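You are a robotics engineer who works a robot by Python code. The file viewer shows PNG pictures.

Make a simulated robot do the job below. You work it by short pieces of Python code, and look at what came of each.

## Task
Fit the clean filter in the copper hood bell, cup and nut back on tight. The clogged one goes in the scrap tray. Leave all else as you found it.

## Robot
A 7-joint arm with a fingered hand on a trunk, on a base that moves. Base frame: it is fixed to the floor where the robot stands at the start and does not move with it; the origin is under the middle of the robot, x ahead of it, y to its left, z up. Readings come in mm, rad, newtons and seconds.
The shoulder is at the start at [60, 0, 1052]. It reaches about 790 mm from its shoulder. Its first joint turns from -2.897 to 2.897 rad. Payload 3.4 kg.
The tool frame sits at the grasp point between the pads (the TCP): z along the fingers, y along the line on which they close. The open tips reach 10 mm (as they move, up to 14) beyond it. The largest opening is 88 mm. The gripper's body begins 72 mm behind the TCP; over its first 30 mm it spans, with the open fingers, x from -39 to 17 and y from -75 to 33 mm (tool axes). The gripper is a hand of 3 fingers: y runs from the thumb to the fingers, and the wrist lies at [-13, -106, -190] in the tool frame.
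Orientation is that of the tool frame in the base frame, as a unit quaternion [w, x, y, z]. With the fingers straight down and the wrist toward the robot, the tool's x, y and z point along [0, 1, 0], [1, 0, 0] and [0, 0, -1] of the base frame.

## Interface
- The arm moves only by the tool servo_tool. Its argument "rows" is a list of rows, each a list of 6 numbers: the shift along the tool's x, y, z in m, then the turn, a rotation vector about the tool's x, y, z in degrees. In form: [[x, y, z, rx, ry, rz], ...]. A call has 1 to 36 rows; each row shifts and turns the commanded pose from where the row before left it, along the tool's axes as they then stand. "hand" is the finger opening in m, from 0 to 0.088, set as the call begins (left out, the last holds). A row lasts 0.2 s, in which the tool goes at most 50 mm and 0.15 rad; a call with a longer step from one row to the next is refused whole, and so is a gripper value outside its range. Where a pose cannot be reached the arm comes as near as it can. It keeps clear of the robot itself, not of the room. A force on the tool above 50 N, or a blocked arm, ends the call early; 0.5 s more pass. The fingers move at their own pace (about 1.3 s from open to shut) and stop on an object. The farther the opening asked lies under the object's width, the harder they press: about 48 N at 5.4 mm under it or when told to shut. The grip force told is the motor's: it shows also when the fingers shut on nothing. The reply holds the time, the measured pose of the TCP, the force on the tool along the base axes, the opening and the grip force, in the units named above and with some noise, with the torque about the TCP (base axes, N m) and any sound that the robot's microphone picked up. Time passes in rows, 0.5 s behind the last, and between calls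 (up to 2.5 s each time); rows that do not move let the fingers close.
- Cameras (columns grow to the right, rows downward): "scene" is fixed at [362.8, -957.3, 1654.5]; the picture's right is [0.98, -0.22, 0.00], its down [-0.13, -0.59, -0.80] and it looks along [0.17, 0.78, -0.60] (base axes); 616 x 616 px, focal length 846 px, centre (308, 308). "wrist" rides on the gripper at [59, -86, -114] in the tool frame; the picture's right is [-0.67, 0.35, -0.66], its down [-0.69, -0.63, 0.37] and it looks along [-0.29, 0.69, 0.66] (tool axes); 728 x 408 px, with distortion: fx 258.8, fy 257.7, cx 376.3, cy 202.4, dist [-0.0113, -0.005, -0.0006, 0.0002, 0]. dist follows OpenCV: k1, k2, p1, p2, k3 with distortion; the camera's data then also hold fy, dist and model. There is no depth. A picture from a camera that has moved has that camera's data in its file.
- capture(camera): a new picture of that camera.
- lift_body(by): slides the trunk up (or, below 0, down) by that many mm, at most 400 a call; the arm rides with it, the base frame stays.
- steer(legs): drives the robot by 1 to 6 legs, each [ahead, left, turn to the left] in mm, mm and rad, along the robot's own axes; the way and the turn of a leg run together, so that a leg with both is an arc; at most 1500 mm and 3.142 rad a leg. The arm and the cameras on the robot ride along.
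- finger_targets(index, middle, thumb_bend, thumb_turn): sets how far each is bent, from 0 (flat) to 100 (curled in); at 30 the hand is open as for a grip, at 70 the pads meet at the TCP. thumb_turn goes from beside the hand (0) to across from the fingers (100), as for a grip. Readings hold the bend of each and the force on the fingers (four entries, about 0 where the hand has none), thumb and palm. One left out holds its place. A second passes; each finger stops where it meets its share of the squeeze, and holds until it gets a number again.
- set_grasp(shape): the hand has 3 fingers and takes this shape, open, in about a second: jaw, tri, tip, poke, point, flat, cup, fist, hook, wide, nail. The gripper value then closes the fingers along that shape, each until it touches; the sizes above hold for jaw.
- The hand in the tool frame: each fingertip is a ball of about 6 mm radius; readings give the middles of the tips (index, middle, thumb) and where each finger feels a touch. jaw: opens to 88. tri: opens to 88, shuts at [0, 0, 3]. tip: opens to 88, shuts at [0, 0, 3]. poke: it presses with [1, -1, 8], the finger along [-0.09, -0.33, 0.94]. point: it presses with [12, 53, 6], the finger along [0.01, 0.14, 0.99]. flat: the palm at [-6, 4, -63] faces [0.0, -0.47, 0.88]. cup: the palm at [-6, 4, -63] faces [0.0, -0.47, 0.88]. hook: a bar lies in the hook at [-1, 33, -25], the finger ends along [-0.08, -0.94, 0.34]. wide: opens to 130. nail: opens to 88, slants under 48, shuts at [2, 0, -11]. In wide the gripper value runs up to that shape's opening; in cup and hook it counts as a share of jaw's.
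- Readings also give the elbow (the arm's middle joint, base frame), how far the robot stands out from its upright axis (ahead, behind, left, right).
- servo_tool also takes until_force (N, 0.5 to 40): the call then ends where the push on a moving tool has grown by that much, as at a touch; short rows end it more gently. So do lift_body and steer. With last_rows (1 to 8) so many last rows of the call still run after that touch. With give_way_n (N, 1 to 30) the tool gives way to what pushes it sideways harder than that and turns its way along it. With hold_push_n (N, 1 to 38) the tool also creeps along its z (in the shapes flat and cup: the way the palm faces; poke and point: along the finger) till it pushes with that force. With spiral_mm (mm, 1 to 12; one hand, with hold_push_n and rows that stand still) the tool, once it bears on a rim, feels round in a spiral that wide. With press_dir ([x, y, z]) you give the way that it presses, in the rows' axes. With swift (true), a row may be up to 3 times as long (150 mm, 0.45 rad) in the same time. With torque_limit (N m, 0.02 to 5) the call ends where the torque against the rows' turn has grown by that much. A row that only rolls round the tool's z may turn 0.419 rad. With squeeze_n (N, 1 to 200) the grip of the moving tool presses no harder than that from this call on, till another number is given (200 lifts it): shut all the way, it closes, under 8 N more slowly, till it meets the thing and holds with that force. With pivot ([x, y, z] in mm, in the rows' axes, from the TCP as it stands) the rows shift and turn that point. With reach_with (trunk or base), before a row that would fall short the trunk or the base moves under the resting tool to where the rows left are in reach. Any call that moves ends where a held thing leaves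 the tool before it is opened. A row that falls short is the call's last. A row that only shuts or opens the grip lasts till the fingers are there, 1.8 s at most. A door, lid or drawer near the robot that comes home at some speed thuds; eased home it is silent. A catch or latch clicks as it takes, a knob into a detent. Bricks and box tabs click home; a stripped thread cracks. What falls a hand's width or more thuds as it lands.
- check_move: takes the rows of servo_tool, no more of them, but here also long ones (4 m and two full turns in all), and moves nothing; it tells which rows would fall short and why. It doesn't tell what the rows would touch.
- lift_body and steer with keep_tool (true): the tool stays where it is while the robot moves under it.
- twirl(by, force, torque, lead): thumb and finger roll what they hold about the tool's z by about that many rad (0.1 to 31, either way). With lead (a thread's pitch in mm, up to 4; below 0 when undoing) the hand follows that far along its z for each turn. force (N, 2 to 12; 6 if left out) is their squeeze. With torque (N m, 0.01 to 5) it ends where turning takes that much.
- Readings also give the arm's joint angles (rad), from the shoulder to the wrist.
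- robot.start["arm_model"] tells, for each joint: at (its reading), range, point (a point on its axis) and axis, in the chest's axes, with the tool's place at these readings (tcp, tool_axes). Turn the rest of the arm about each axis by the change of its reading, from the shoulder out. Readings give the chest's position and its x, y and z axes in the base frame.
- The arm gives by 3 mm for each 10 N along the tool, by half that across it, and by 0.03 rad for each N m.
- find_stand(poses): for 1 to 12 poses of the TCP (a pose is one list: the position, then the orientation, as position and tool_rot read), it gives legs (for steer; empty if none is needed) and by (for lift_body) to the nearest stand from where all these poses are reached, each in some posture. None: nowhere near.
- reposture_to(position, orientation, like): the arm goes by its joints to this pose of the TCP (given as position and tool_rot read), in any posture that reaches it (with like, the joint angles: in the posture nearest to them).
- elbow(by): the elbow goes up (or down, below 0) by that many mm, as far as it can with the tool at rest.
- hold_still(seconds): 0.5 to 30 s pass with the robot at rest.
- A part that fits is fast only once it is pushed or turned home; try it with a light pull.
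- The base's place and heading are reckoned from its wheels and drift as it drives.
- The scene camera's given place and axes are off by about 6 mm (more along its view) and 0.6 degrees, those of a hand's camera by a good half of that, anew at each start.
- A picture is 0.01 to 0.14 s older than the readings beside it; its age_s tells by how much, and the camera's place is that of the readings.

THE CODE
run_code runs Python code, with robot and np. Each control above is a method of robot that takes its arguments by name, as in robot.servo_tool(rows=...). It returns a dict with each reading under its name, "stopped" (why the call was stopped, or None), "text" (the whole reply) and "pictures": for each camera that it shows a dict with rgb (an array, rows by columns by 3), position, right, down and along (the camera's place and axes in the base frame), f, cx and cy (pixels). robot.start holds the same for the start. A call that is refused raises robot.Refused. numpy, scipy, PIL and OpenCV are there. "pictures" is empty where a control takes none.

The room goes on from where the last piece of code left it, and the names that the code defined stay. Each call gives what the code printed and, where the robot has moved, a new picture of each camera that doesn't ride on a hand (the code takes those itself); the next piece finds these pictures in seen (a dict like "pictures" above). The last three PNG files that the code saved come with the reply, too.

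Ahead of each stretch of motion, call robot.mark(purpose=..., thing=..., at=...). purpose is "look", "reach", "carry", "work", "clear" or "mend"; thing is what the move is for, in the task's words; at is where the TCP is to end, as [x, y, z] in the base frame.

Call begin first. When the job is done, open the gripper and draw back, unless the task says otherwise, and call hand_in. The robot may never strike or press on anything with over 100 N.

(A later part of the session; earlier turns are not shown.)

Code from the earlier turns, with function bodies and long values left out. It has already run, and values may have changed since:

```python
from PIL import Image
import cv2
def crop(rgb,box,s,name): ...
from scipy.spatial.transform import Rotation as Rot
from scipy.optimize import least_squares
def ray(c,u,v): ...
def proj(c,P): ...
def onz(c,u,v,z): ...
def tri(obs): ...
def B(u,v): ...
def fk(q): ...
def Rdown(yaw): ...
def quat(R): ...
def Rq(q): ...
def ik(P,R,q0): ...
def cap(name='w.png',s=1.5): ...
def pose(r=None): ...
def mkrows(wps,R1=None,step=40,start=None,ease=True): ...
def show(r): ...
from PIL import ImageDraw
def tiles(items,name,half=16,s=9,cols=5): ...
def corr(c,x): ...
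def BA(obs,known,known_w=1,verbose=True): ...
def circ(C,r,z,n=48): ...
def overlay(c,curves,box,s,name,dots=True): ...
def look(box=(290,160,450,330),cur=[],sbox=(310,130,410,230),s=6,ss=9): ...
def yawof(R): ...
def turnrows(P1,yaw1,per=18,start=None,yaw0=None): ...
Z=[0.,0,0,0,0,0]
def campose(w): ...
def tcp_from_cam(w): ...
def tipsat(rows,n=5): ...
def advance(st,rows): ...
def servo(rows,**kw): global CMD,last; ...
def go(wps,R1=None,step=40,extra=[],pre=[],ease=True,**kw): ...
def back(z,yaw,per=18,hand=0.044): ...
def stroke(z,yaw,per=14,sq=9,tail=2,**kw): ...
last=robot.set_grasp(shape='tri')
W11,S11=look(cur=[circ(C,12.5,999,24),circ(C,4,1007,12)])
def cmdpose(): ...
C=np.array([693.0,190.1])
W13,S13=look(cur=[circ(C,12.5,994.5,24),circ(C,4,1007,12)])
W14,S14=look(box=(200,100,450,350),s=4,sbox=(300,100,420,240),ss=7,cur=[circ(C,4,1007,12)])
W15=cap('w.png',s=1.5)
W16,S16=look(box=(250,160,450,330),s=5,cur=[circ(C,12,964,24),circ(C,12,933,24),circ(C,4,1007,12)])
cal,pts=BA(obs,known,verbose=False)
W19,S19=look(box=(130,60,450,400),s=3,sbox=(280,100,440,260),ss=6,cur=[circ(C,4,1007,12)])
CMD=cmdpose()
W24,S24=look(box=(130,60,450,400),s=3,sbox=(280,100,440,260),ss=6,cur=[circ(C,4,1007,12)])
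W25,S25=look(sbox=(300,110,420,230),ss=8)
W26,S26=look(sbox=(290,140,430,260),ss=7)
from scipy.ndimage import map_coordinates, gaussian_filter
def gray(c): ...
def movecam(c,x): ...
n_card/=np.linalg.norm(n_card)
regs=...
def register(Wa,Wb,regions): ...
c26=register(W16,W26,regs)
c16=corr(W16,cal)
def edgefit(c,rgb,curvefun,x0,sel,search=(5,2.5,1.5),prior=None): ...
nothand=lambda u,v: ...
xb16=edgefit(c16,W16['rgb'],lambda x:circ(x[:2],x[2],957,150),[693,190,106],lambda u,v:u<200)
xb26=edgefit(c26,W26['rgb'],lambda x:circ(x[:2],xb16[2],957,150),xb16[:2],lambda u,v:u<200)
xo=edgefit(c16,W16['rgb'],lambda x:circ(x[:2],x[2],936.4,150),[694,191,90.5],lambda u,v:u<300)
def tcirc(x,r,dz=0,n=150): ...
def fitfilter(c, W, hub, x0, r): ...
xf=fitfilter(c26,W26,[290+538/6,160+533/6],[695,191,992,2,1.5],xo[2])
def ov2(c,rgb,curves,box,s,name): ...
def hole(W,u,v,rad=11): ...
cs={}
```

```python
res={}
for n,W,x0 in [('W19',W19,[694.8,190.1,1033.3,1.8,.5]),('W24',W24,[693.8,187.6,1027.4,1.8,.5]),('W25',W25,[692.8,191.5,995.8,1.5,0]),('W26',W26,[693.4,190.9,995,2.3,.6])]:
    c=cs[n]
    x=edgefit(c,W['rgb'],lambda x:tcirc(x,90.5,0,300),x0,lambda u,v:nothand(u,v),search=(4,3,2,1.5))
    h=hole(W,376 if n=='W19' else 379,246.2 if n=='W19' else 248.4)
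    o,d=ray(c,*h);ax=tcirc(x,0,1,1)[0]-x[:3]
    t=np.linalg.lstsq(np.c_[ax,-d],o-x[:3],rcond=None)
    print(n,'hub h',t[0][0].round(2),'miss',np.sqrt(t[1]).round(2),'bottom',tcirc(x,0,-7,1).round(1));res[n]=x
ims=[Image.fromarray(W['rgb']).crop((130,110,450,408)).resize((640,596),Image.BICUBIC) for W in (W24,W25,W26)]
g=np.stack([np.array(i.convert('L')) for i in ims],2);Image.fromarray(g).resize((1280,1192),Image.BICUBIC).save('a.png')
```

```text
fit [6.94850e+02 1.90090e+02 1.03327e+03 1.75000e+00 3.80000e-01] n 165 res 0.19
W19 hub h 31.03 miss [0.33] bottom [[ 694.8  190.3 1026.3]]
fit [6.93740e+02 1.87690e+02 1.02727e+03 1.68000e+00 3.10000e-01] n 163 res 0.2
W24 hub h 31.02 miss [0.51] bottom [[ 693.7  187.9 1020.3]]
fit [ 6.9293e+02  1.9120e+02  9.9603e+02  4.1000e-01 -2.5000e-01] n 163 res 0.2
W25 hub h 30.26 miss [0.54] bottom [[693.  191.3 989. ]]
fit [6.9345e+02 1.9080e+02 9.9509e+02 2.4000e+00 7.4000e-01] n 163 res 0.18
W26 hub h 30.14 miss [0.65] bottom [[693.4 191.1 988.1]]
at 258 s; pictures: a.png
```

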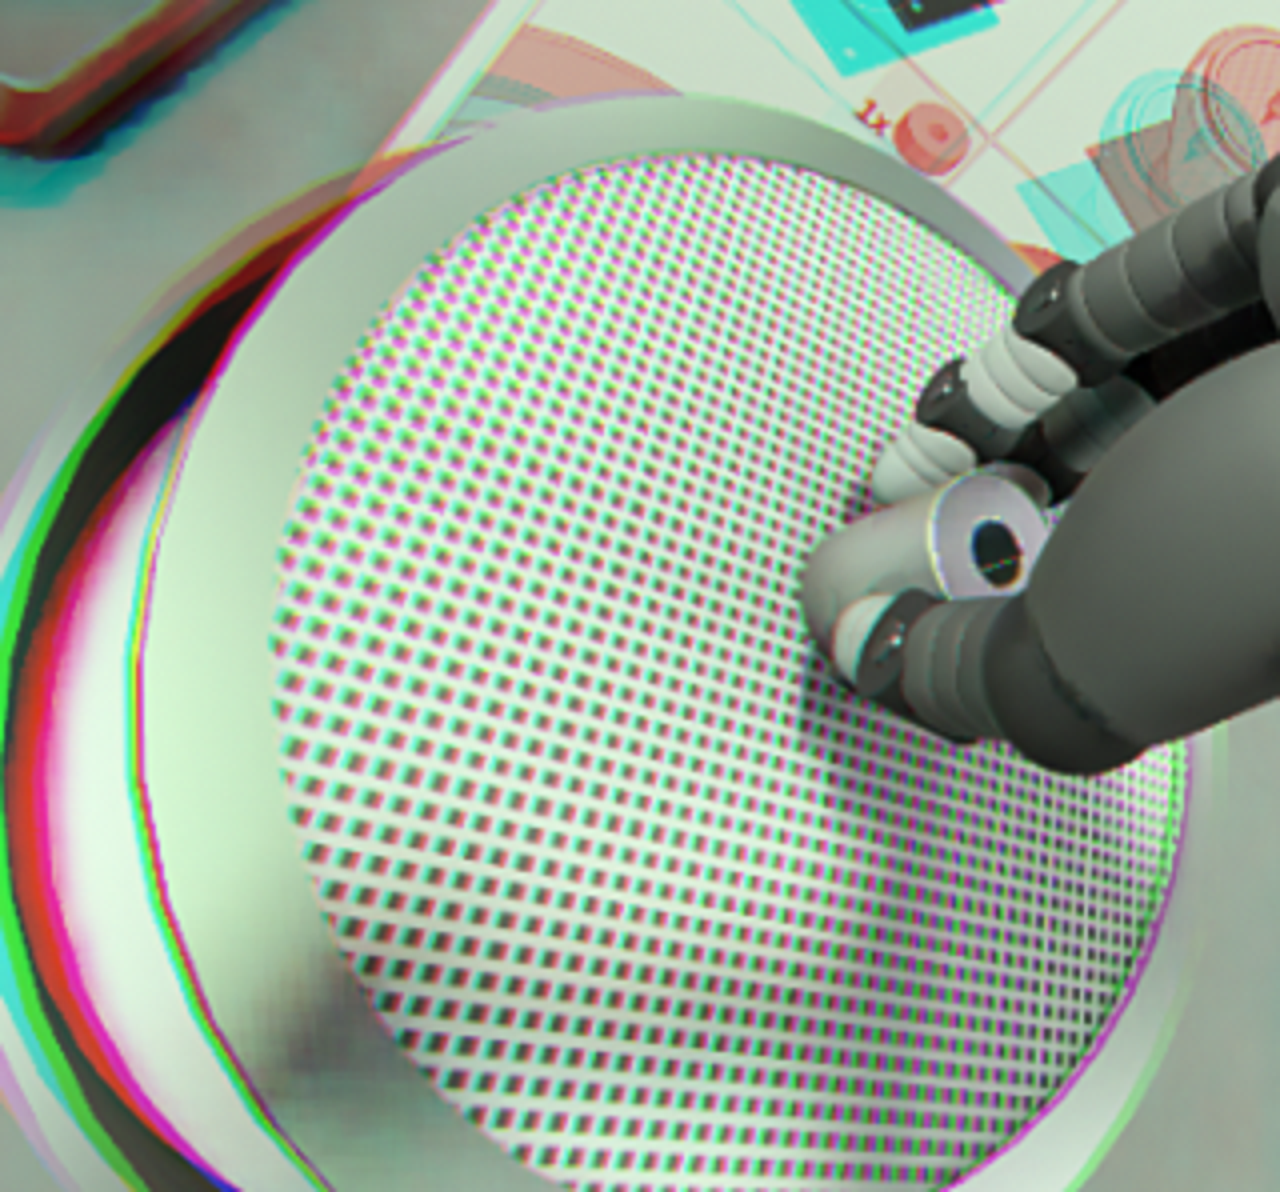

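```python
robot.mark(purpose='work',thing='clean filter',at=[694.5,192,958])
servo([Z]*6,hand=0.0,squeeze_n=20,hold_push_n=6,spiral_mm=3)
W27,S27=look(sbox=(290,140,430,260),ss=7)
```

```text
t 273.6 stop stopped in row 6: it sank and bears again, or is held from two sides; the commanded pose is now the measured one P [703.2 203.6 949.7] tilt [ 0.023 -0.025 -0.999] yaw 1.5 F [5.0, 3.4, -0.9] T [0.05, -0.02, -0.03] w 1.8 g 20.1 ff [0.0, 6.6, 0.0, 0.0, 1.3, 0.0]
   q [-0.4, 0.093, -0.6, 2.175, 0.613, 0.274, -0.752] tips [[9.8, 5.8, 4.6], [-7.1, 1.2, 0.0], [3.9, 2.2, -2.2]]
   > mean force: [0.57, 1.73, 1.44]
   > touch: [-, [-6.0, -1.3, 1.1], [-4.1, -13.0, -18.4]]
   > joints allow a turn about the tool's z of: [0.0, 0.0]
   > the tool went since the first touch: [9.2, 11.3, -6.0]
   > stopped in row 6: it sank and bears again, or is held from two sides; the commanded pose is now the measured one
   resync [702.3 202.  949.9] [ 0.022 -0.025 -0.999]
at 274 s; pictures: scene, a.png, b.png
```

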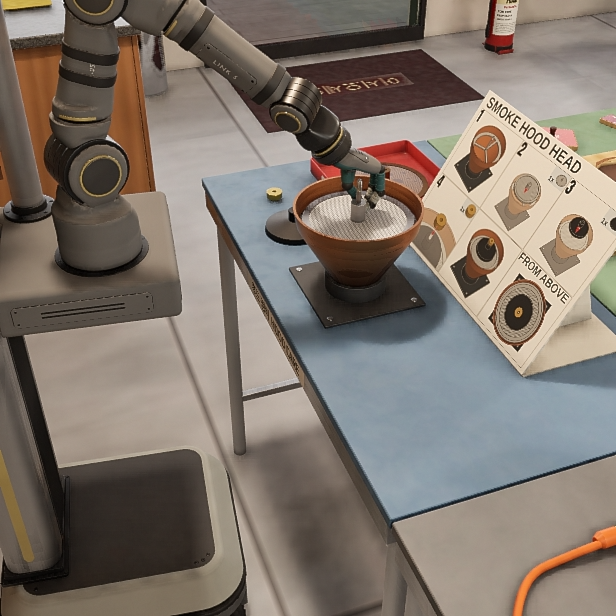

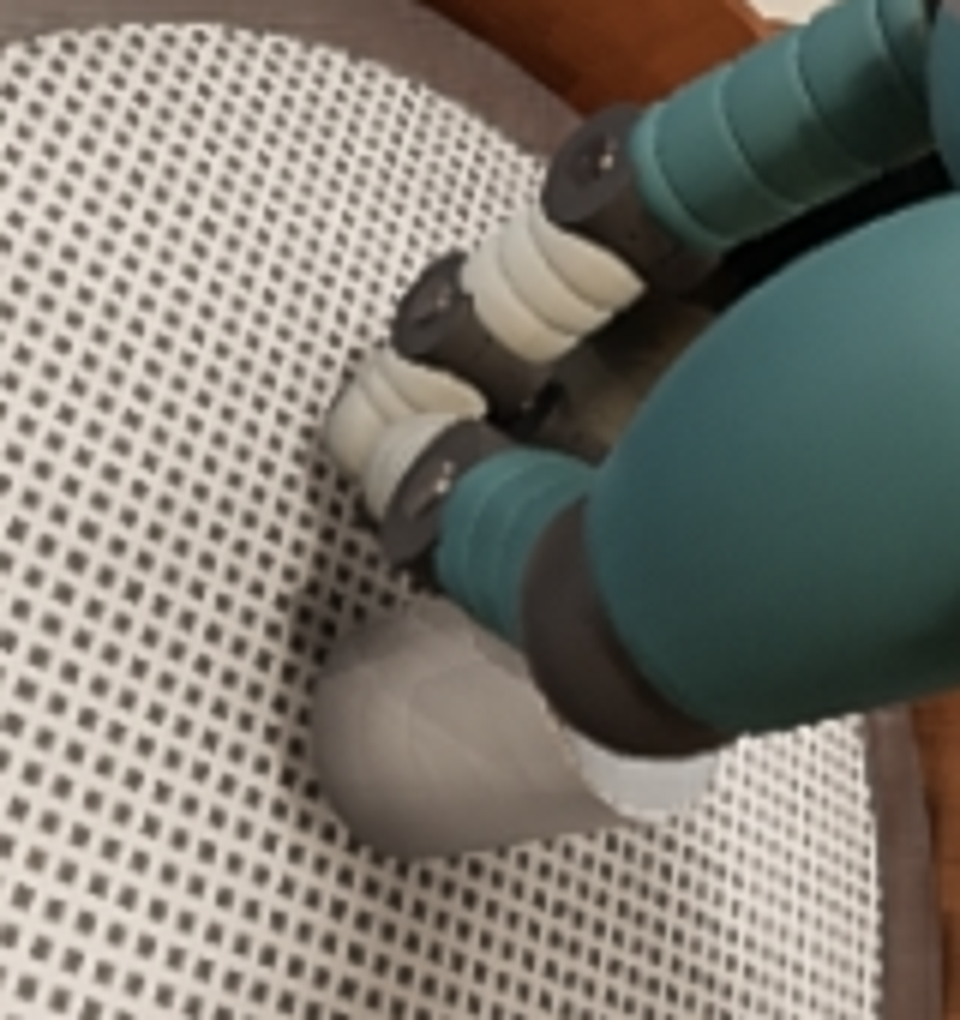

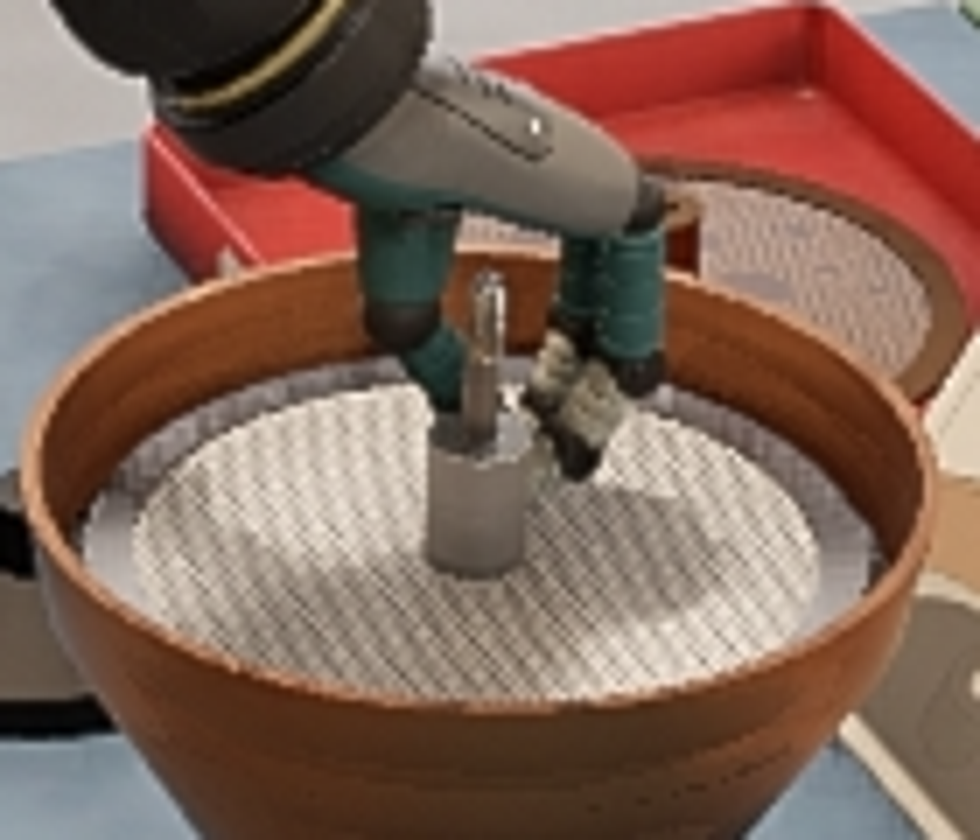

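```python
robot.mark(purpose='clear',thing='clean filter',at=[700,222,1010])
go([[703,212,956],[701,219,980],[699,224,1015]],Rdown(0),step=14)
W28=cap(None);S28=robot.capture(camera='scene')['pictures']['scene']
overlay(W28,[],(100,60,500,408),3,'a.png')
a=Image.fromarray(S28['rgb']).crop((285,165,435,255)).resize((1050,630),Image.BICUBIC);b=Image.fromarray(S14['rgb']).crop((285,165,435,255)).resize((1050,630),Image.BICUBIC)
o=Image.new('RGB',(1050,1260));o.paste(a,(0,0));o.paste(b,(0,630));o.save('b.png')
```

```text
t 274.7 stop stopped in row 3: the held thing left the tool; the commanded pose is now the measured one P [704.6 210.9 957.6] tilt [ 0.019 -0.021 -1.   ] yaw 1.3 F [-0.3, 3.2, 1.2] T [-0.02, 0.01, -0.01] w 1.1 g 19.8 ff [0.0, 5.1, 0.0, 0.0, 0.0, 0.0]
   q [-0.45, 0.077, -0.628, 2.169, 0.513, 0.283, -0.634] tips [[4.8, 6.4, 2.8], [-9.4, -5.8, -2.5], [0.8, 2.9, -1.9]]
   > touch: [-, [-11.2, -5.3, -3.1], -]
   > joints allow a turn about the tool's z of: [0.0, 0.0]
   > stopped in row 3: the held thing left the tool; the commanded pose is now the measured one
   resync [703.6 209.6 955.1] [ 0.019 -0.022 -1.   ]
at 275 s; pictures: scene, a.png, b.png
```

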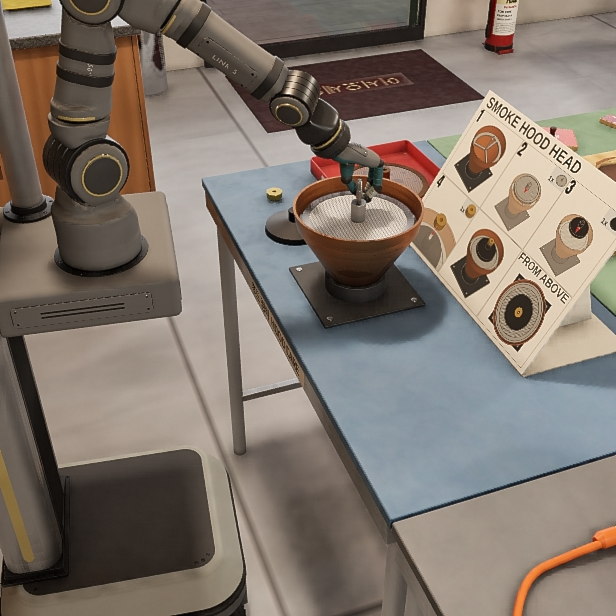

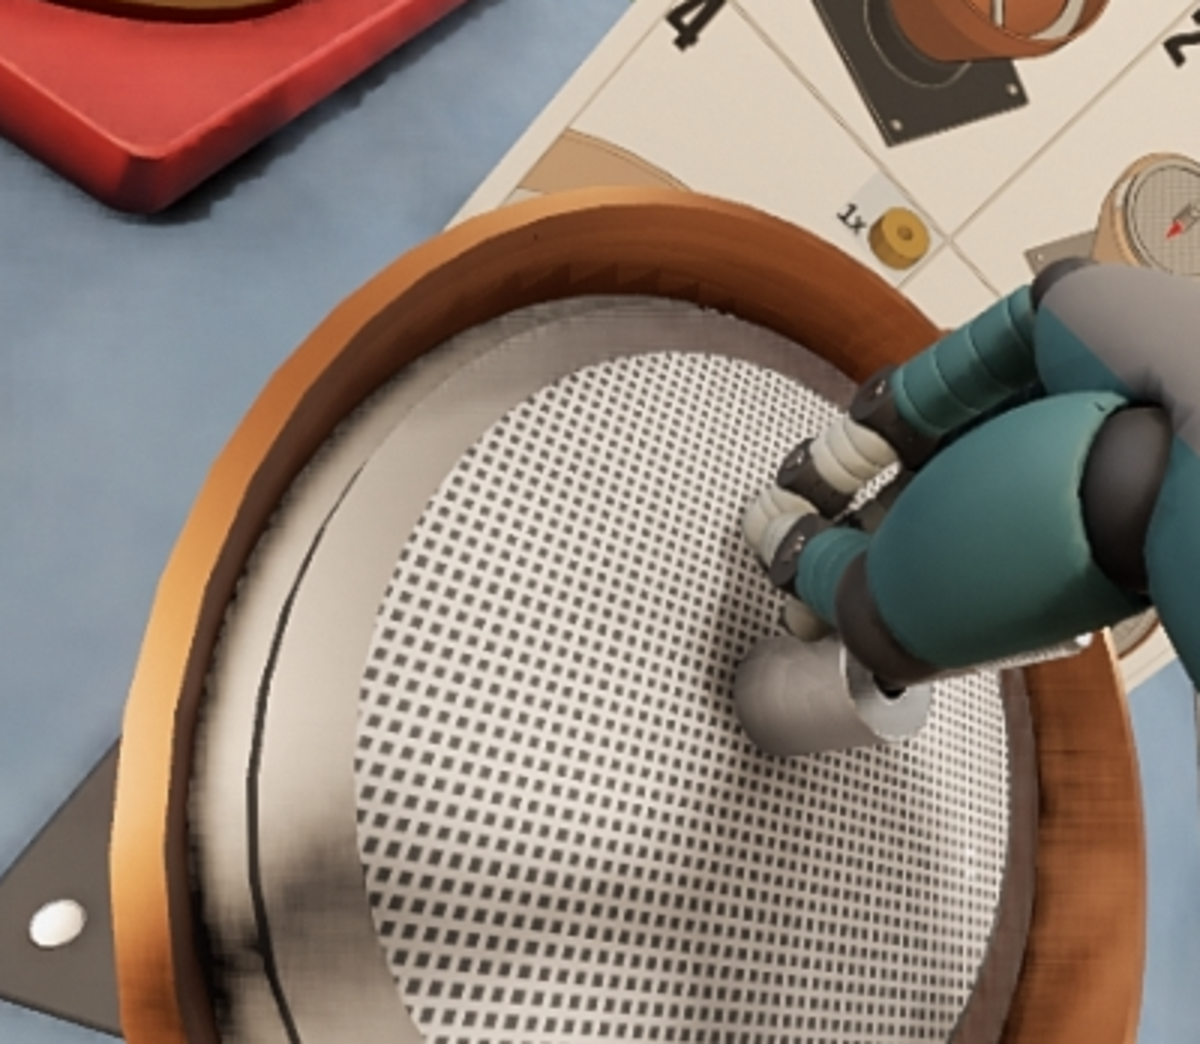

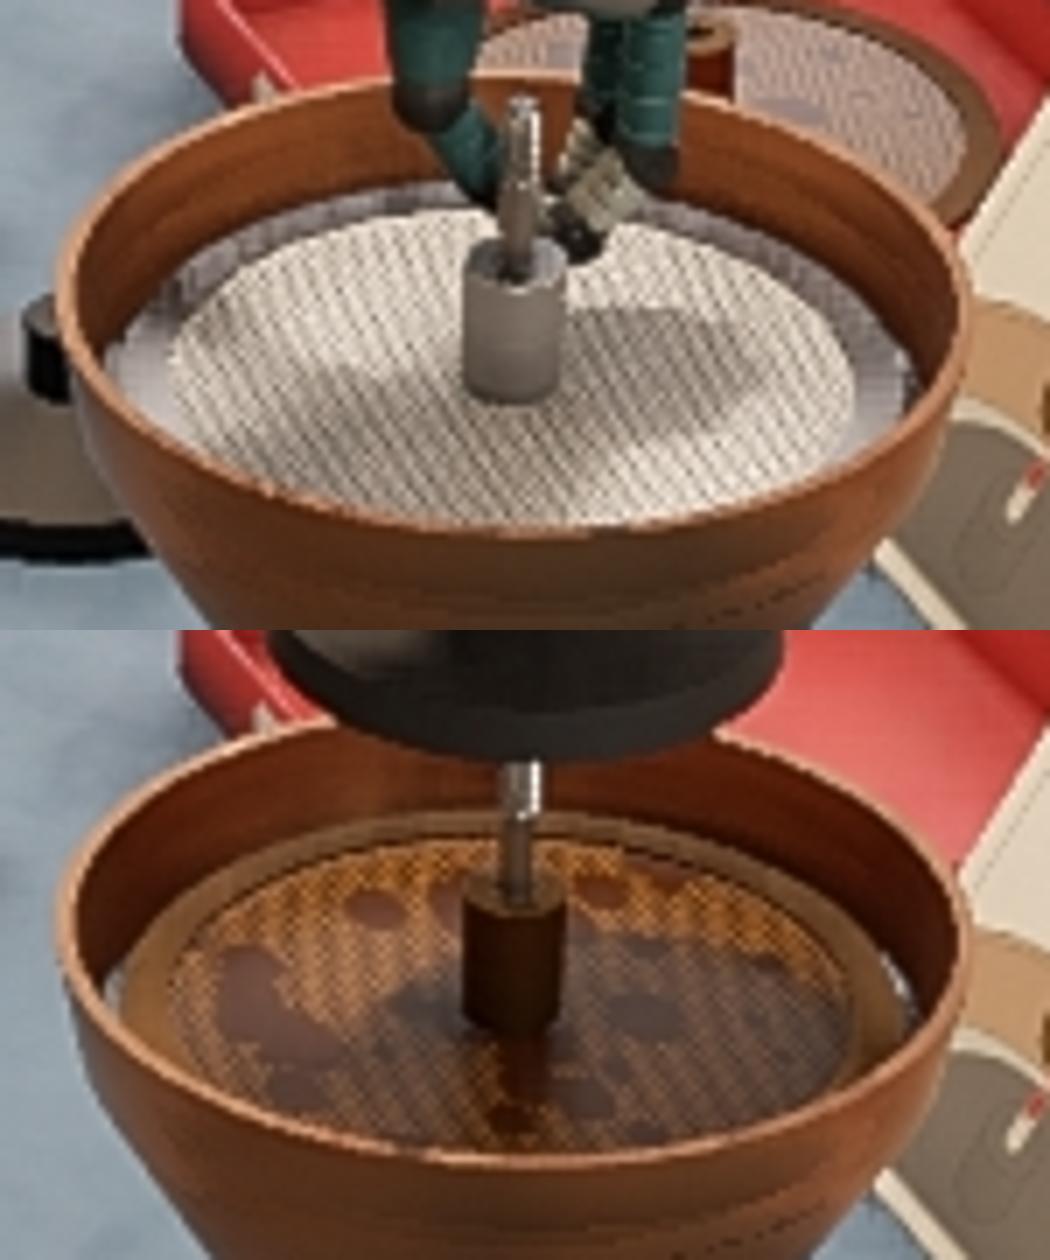

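```python
robot.mark(purpose='reach',thing='cup',at=[630.4,397.8,835])
pre=mkrows([[703,218,964]],Rdown(0.8),6,start=CMD,ease=False)
st=advance(CMD,pre)
wp=[[699,230,1000],[670,305,1025],[636,388,960],[630.4,397.8,905],[630.4,397.8,868]]
rows=pre+mkrows(wp,Rdown(15),36,start=st)
print(robot.check_move(rows=rows)['text'])
servo(rows,hand=0.048)
CMD=cmdpose();print(CMD[0])
W29=cap(None);S29=robot.capture(camera='scene')['pictures']['scene']
overlay(W29,[circ([630,398],12.5,842.5,24),circ([630,398],57,811,60)],(180,130,450,380),4,'a.png')
crop(S29['rgb'],(255,150,435,260),6,'b.png')
```

```text
every row is in reach
fingertips at the last pose, as now bent (base frame): [[635.0, 404.0, 864.0], [627.0, 387.0, 870.0], [633.0, 399.0, 869.0]]
t 278.3 stop None P [631.9 399.4 869. ] tilt [ 0.001 -0.008 -1.   ] yaw 14.8 F [0.2, 0.7, -0.2] T [-0.03, 0.01, -0.02] w 46.8 g 0.0 ff [0.0, 0.1, 0.0, 0.0, 0.0, 0.0]
   q [-0.44, 0.164, -0.031, 2.407, -2.204, 0.117, 2.332] tips [[6.8, 30.1, 3.0], [-7.7, 30.4, 3.3], [-1.0, -31.1, 1.2]]
   > joints allow a turn about the tool's z of: [0.0, 0.0]
   meas-cmd [1.5 1.6 1. ]
[630.6937911  397.21052286 866.79424887]
at 278 s; pictures: scene, a.png, b.png
```

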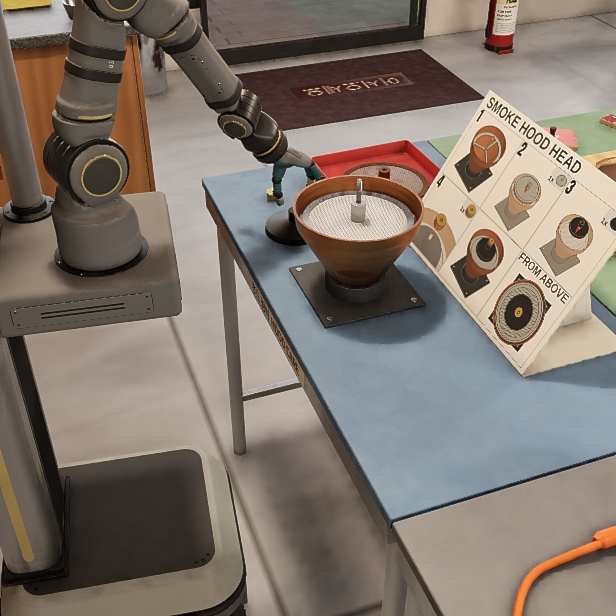

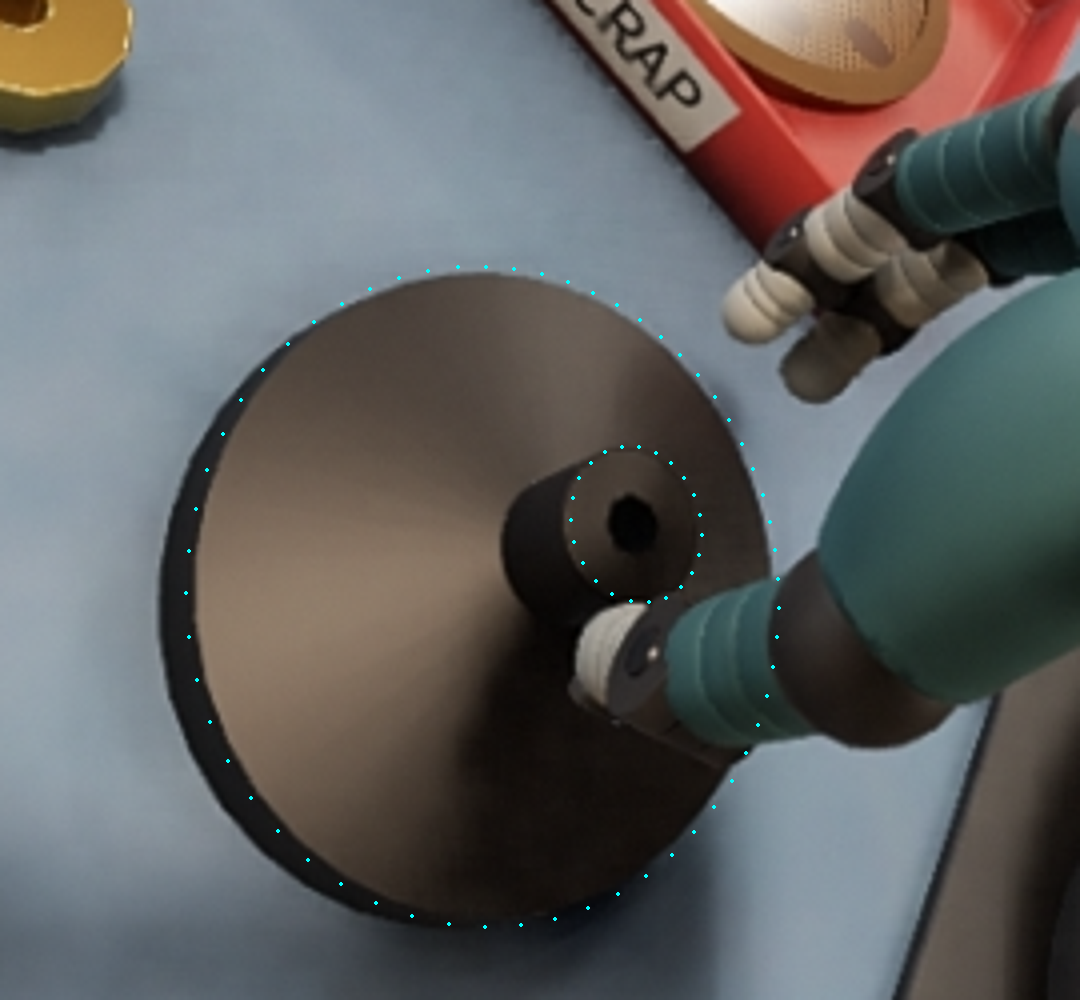

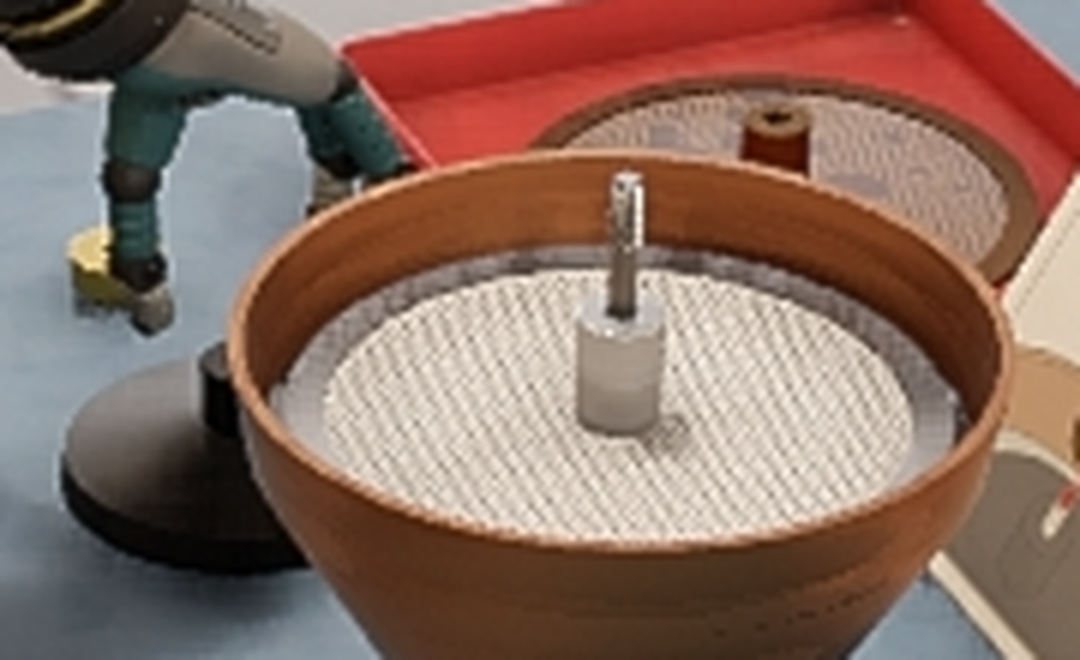

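```python
go([[630.0,398.0,852],[630.0,398.0,834.5]],Rdown(15),step=14)
servo([Z,Z,Z],hand=0.0,squeeze_n=15)
W30=cap(None);r30=last
tiles([('on stud',W13,372,246),('lifted',W14,372,246),('set down',W15,372,246),('now',W30,372,246)],'c.png',half=30,s=8,cols=2)
wp=[[630,398,900],[640,375,1010],[675,265,1066],[692,205,1068],[693.6,190.8,1056]]
print(robot.check_move(rows=mkrows(wp,Rdown(0),32,start=CMD))['text'])
```

```text
t 280.2 stop None P [631.7 398.9 834.2] tilt [ 0.006  0.001 -1.   ] yaw 15.3 F [-0.2, 0.5, -0.8] T [0.0, -0.01, 0.01] w 46.8 g 0.0 ff [0.0, 0.1, 0.0, 0.0, 0.0, 0.1]
   q [-0.187, 0.298, 0.222, 2.405, -2.56, 0.246, 2.644] tips [[6.8, 30.1, 3.0], [-7.7, 30.4, 3.3], [-1.0, -31.1, 1.2]]
   > joints allow a turn about the tool's z of: [3.491, -6.109]
   meas-cmd [ 1.7  0.9 -0.3]
t 282.4 stop None P [631.7 398.9 834.1] tilt [ 0.007 -0.    -1.   ] yaw 15.3 F [0.5, 0.5, -0.5] T [0.01, -0.01, -0.03] w 15.3 g 11.6 ff [4.0, 5.8, 0.1, 0.0, 9.8, 0.0]
   q [-0.187, 0.298, 0.222, 2.405, -2.56, 0.246, 2.644] tips [[8.3, 10.9, 2.9], [-7.4, 13.4, 2.9], [-0.6, -16.6, 2.7]]
   > mean force: [-0.05, -0.16, -0.07]
   > touch: [[5.3, 8.8, 2.8], [-7.0, 11.5, 2.7], [-0.2, -13.0, 2.9]]
   > joints allow a turn about the tool's z of: [3.491, -6.109]
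   meas-cmd [ 1.7  0.9 -0.4]
every row is in reach
fingertips at the last pose, as now bent (base frame): [[705.0, 198.0, 1052.0], [708.0, 183.0, 1052.0], [677.0, 190.0, 1052.0]]
at 282 s; pictures: scene, c.png
```

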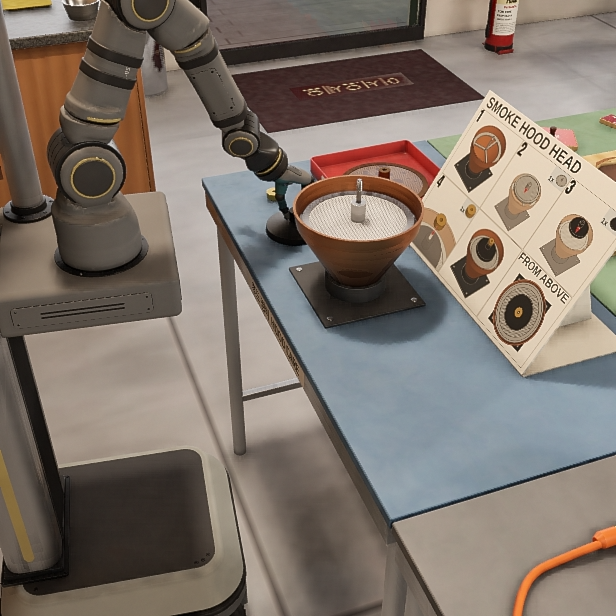

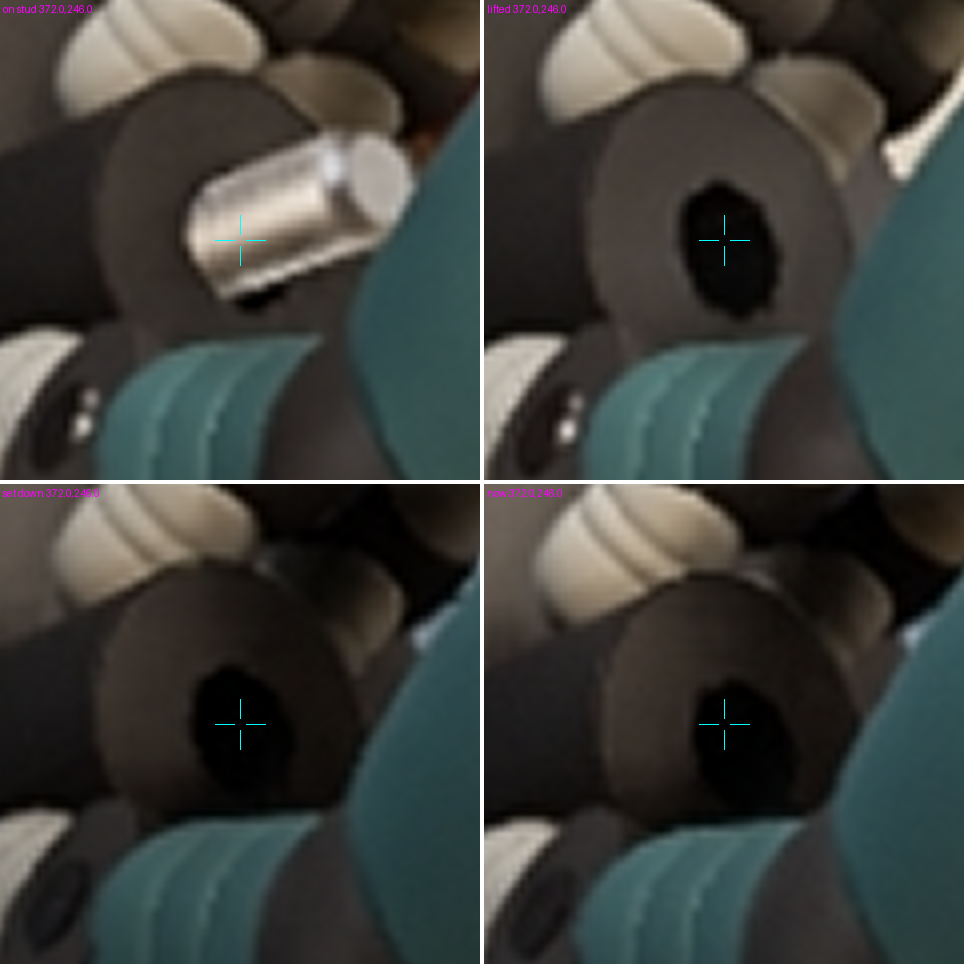

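```python
robot.mark(purpose='carry',thing='cup',at=[693.6,191,987])
wp=[[630,398,900],[640,375,1010],[675,265,1062],[692,205,1062],[693.6,191.5,1045]]
go(wp,Rdown(0),step=32)
CMD=cmdpose();print(CMD)
W31=cap(None);S31=robot.capture(camera='scene')['pictures']['scene'];r31=last
tiles([('lifted',W14,372,246),('now',W31,372,246)],'c.png',half=30,s=8,cols=2)
overlay(W31,[],(100,60,500,408),3,'a.png');overlay(S31,[circ(C,4,1007,12)],(300,110,420,230),8,'b.png')
```

```text
t 285.9 stop None P [ 694.9  189.9 1043.5] tilt [-0.003  0.006 -1.   ] yaw 0.2 F [-0.2, -0.2, -0.8] T [-0.04, -0.02, 0.0] w 16.3 g 15.3 ff [5.5, 9.3, 0.0, 0.0, 13.9, 0.0]
   q [-0.347, -0.094, -0.564, 2.012, 0.168, 0.586, -0.335] tips [[6.8, 10.4, 3.2], [-7.4, 13.4, 2.9], [-0.5, -15.7, 1.8]]
   > touch: [[4.5, 7.0, 3.2], [-5.7, 11.3, 2.8], [-1.2, -11.5, 1.8]]
   > joints allow a turn about the tool's z of: [2.618, -2.094]
   meas-cmd [ 1.3 -1.6 -1.5]
(array([ 694.38851002,  191.30066679, 1044.22523114]), array([[-0.00200063,  0.99999549, -0.00223978],
       [ 0.99997227,  0.00201664,  0.00716891],
       [ 0.00717339, -0.00222537, -0.99997179]]))
at 286 s; pictures: scene, c.png, a.png, b.png
```

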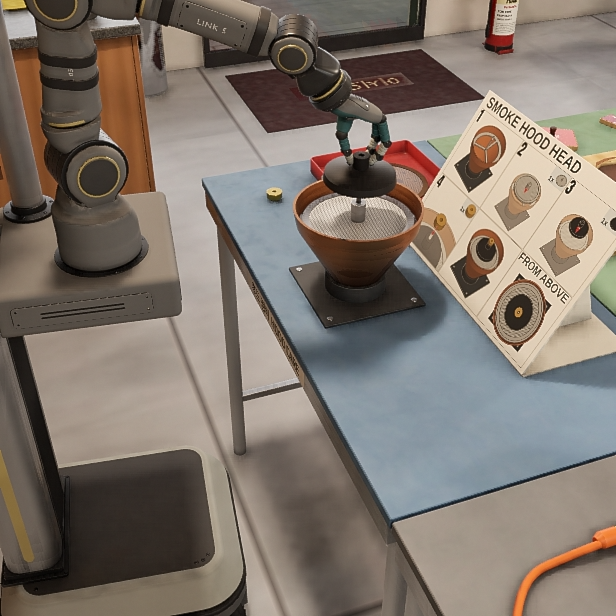

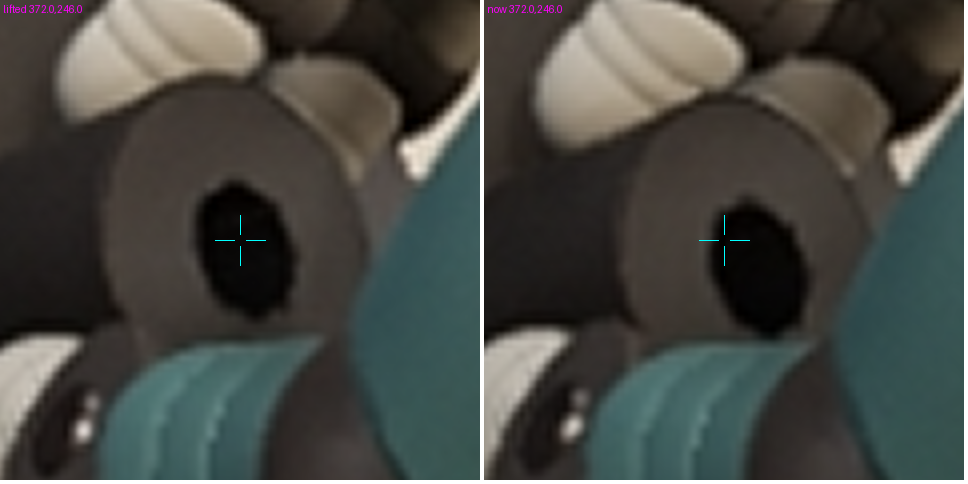

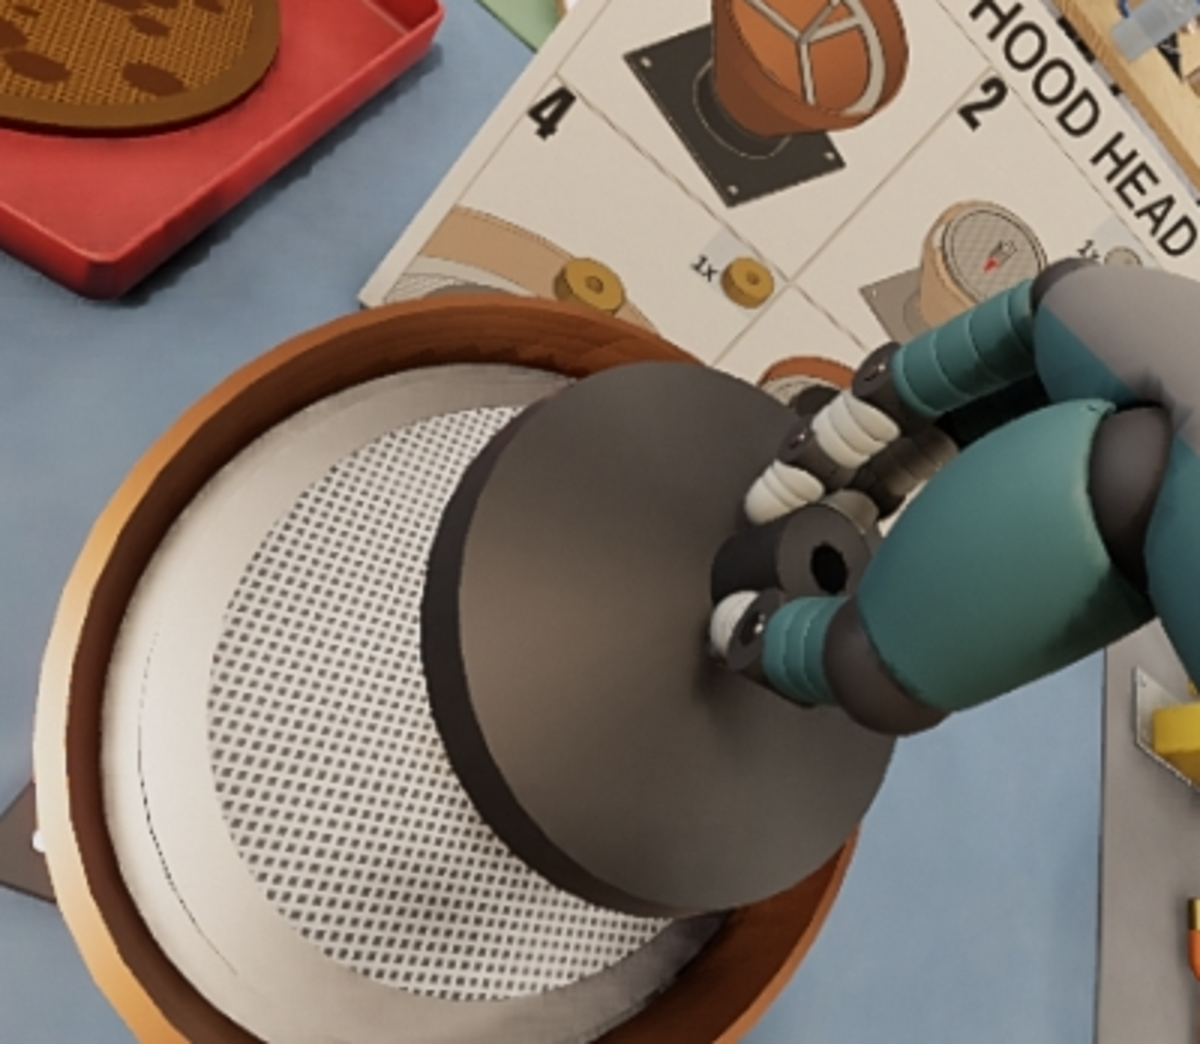

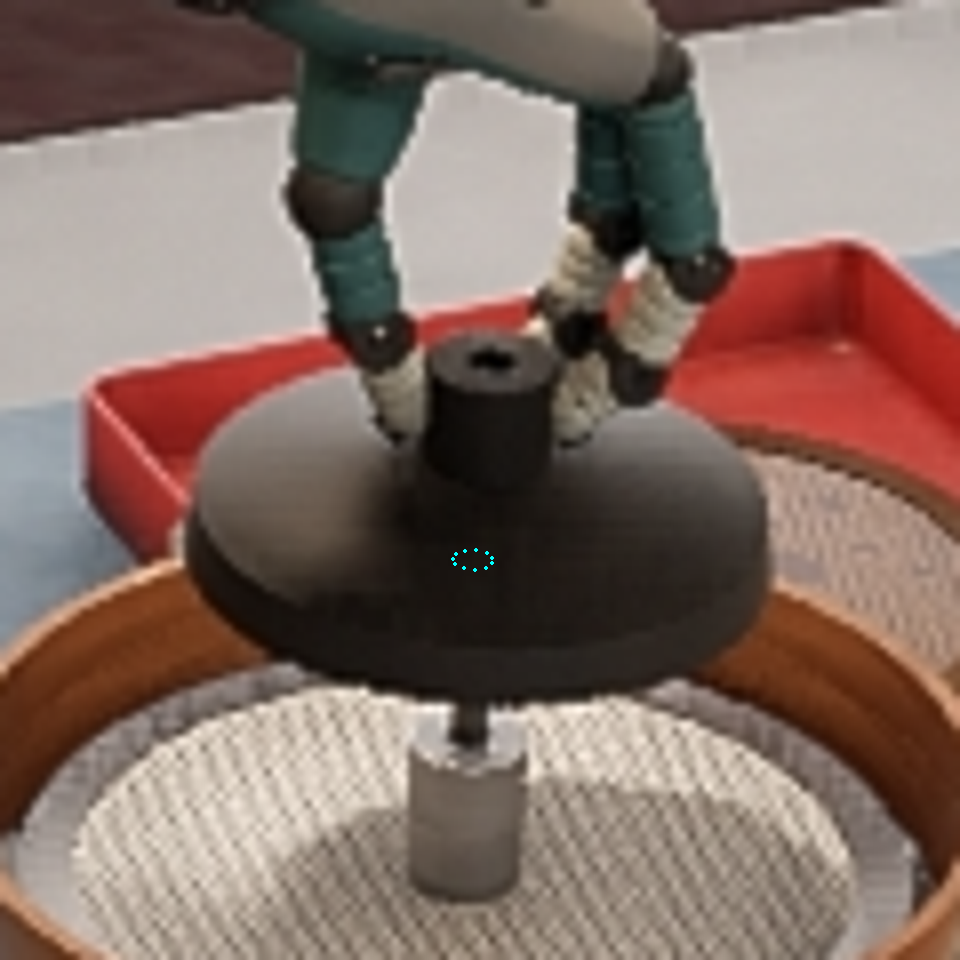

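```python
def cupfit(W,holepx,P0,reg=True,name=None):
    c=register(W16,W,regs) if reg else corr(W,cal)
    selb=lambda u,v:(u<215 or (v<165 and u<300))
    xb=edgefit(c,W['rgb'],lambda x:circ(x[:2],105.8,957,200),[694,190.6],selb)
    sel=lambda u,v: not(u>352 and 180<v<310) and not (u<300 and v>200)
    fun=lambda x:tcirc(x,56.3,0,200)
    x=edgefit(c,W['rgb'],fun,P0,sel,search=(5,3,1.5))
    # add the inner (top) edge on the near side
    sel2=lambda u,v: not(u>352 and 180<v<310)
    x=edgefit(c,W['rgb'],fun,x,sel2,search=(3,2,1.5),prior=(None if holepx is None else (lambda x:(proj(c,tcirc(x,0,31.5,1))[0]-holepx)/0.3)))
    print('  bell',xb.round(2),'cup top',tcirc(x,0,31.5,1).round(1),'bore bottom',tcirc(x,0,3,1).round(1),'tilt',x[3:].round(2))
    if name: ov2(c,W['rgb'],[tcirc(x,56.3,0,70),tcirc(x,12.5,31.5,24),tcirc(x,12.5,10,24),circ(xb,105.8,957,100)],(100,110,460,408),3.2,name)
    return c,x,xb
c11,x11,b11=cupfit(W11,None,[693.3,190.5,963,0,0],name='a.png')
print('stud in W11',onz(c11,290+353/6,160+535/6,1006.8))
c31,x31,b31=cupfit(W31,[342+(760-484)/8,216+267/8],[694,188.5,1020,0,0],name='b.png')
c14,x14,b14=cupfit(W14,[342+245/8,216+249/8],[694,188.5,1045,0,0])
ov2(corr(S31,cal),S31['rgb'],[tcirc(x31,56.3,0,60),tcirc(x31,12.5,31.5,24),circ(b31,105.8,957,60)],(285,130,435,250),7,'c.png')
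```

```text
register 87 [2.03 0.82 1.03 1.29 2.16 0.19] med res 0.09898715944758152 [0.13 0.13 0.11 0.49 0.24 0.18]
fit [695.48 191.23] n 69 res 0.31
fit [695.38 190.27 963.83   1.64   1.04] n 80 res 0.23
fit [6.9488e+02 1.9088e+02 9.6369e+02 1.9000e-01 9.0000e-02] n 152 res 0.14
  bell [695.48 191.23] cup top [[694.9 190.8 995.2]] bore bottom [[694.9 190.9 966.7]] tilt [0.19 0.09]
stud in W11 [ 695.0797158   190.67081139 1006.8       ]
register 87 [ 2.69  0.05  2.56 -0.22  6.09  2.01] med res 0.14201457772739445 [0.2  0.16 0.16 0.62 0.3  0.19]
fit [695.91 191.29] n 71 res 0.32
fit [ 692.47  189.59 1022.16   -1.1    -4.25] n 82 res 0.39
fit [ 692.25  189.98 1022.29   -1.43   -3.97] n 138 res 0.3
  bell [695.91 191.29] cup top [[ 690.1  190.8 1053.7]] bore bottom [[ 692.   190.1 1025.3]] tilt [-1.43 -3.97]
register 87 [3.11 0.57 3.77 0.05 9.95 0.5 ] med res 0.22456299921342548 [0.21 0.19 0.19 0.75 0.35 0.21]
fit [696.28 191.16] n 54 res 0.28
fit [ 693.14  190.68 1046.53   -2.93   -5.83] n 80 res 0.33
fit [ 693.    190.86 1046.78   -2.65   -5.14] n 137 res 0.36
  bell [696.28 191.16] cup top [[ 690.2  192.3 1078.1]] bore bottom [[ 692.7  191.  1049.8]] tilt [-2.65 -5.14]
at 286 s; pictures: a.png, b.png, c.png
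```

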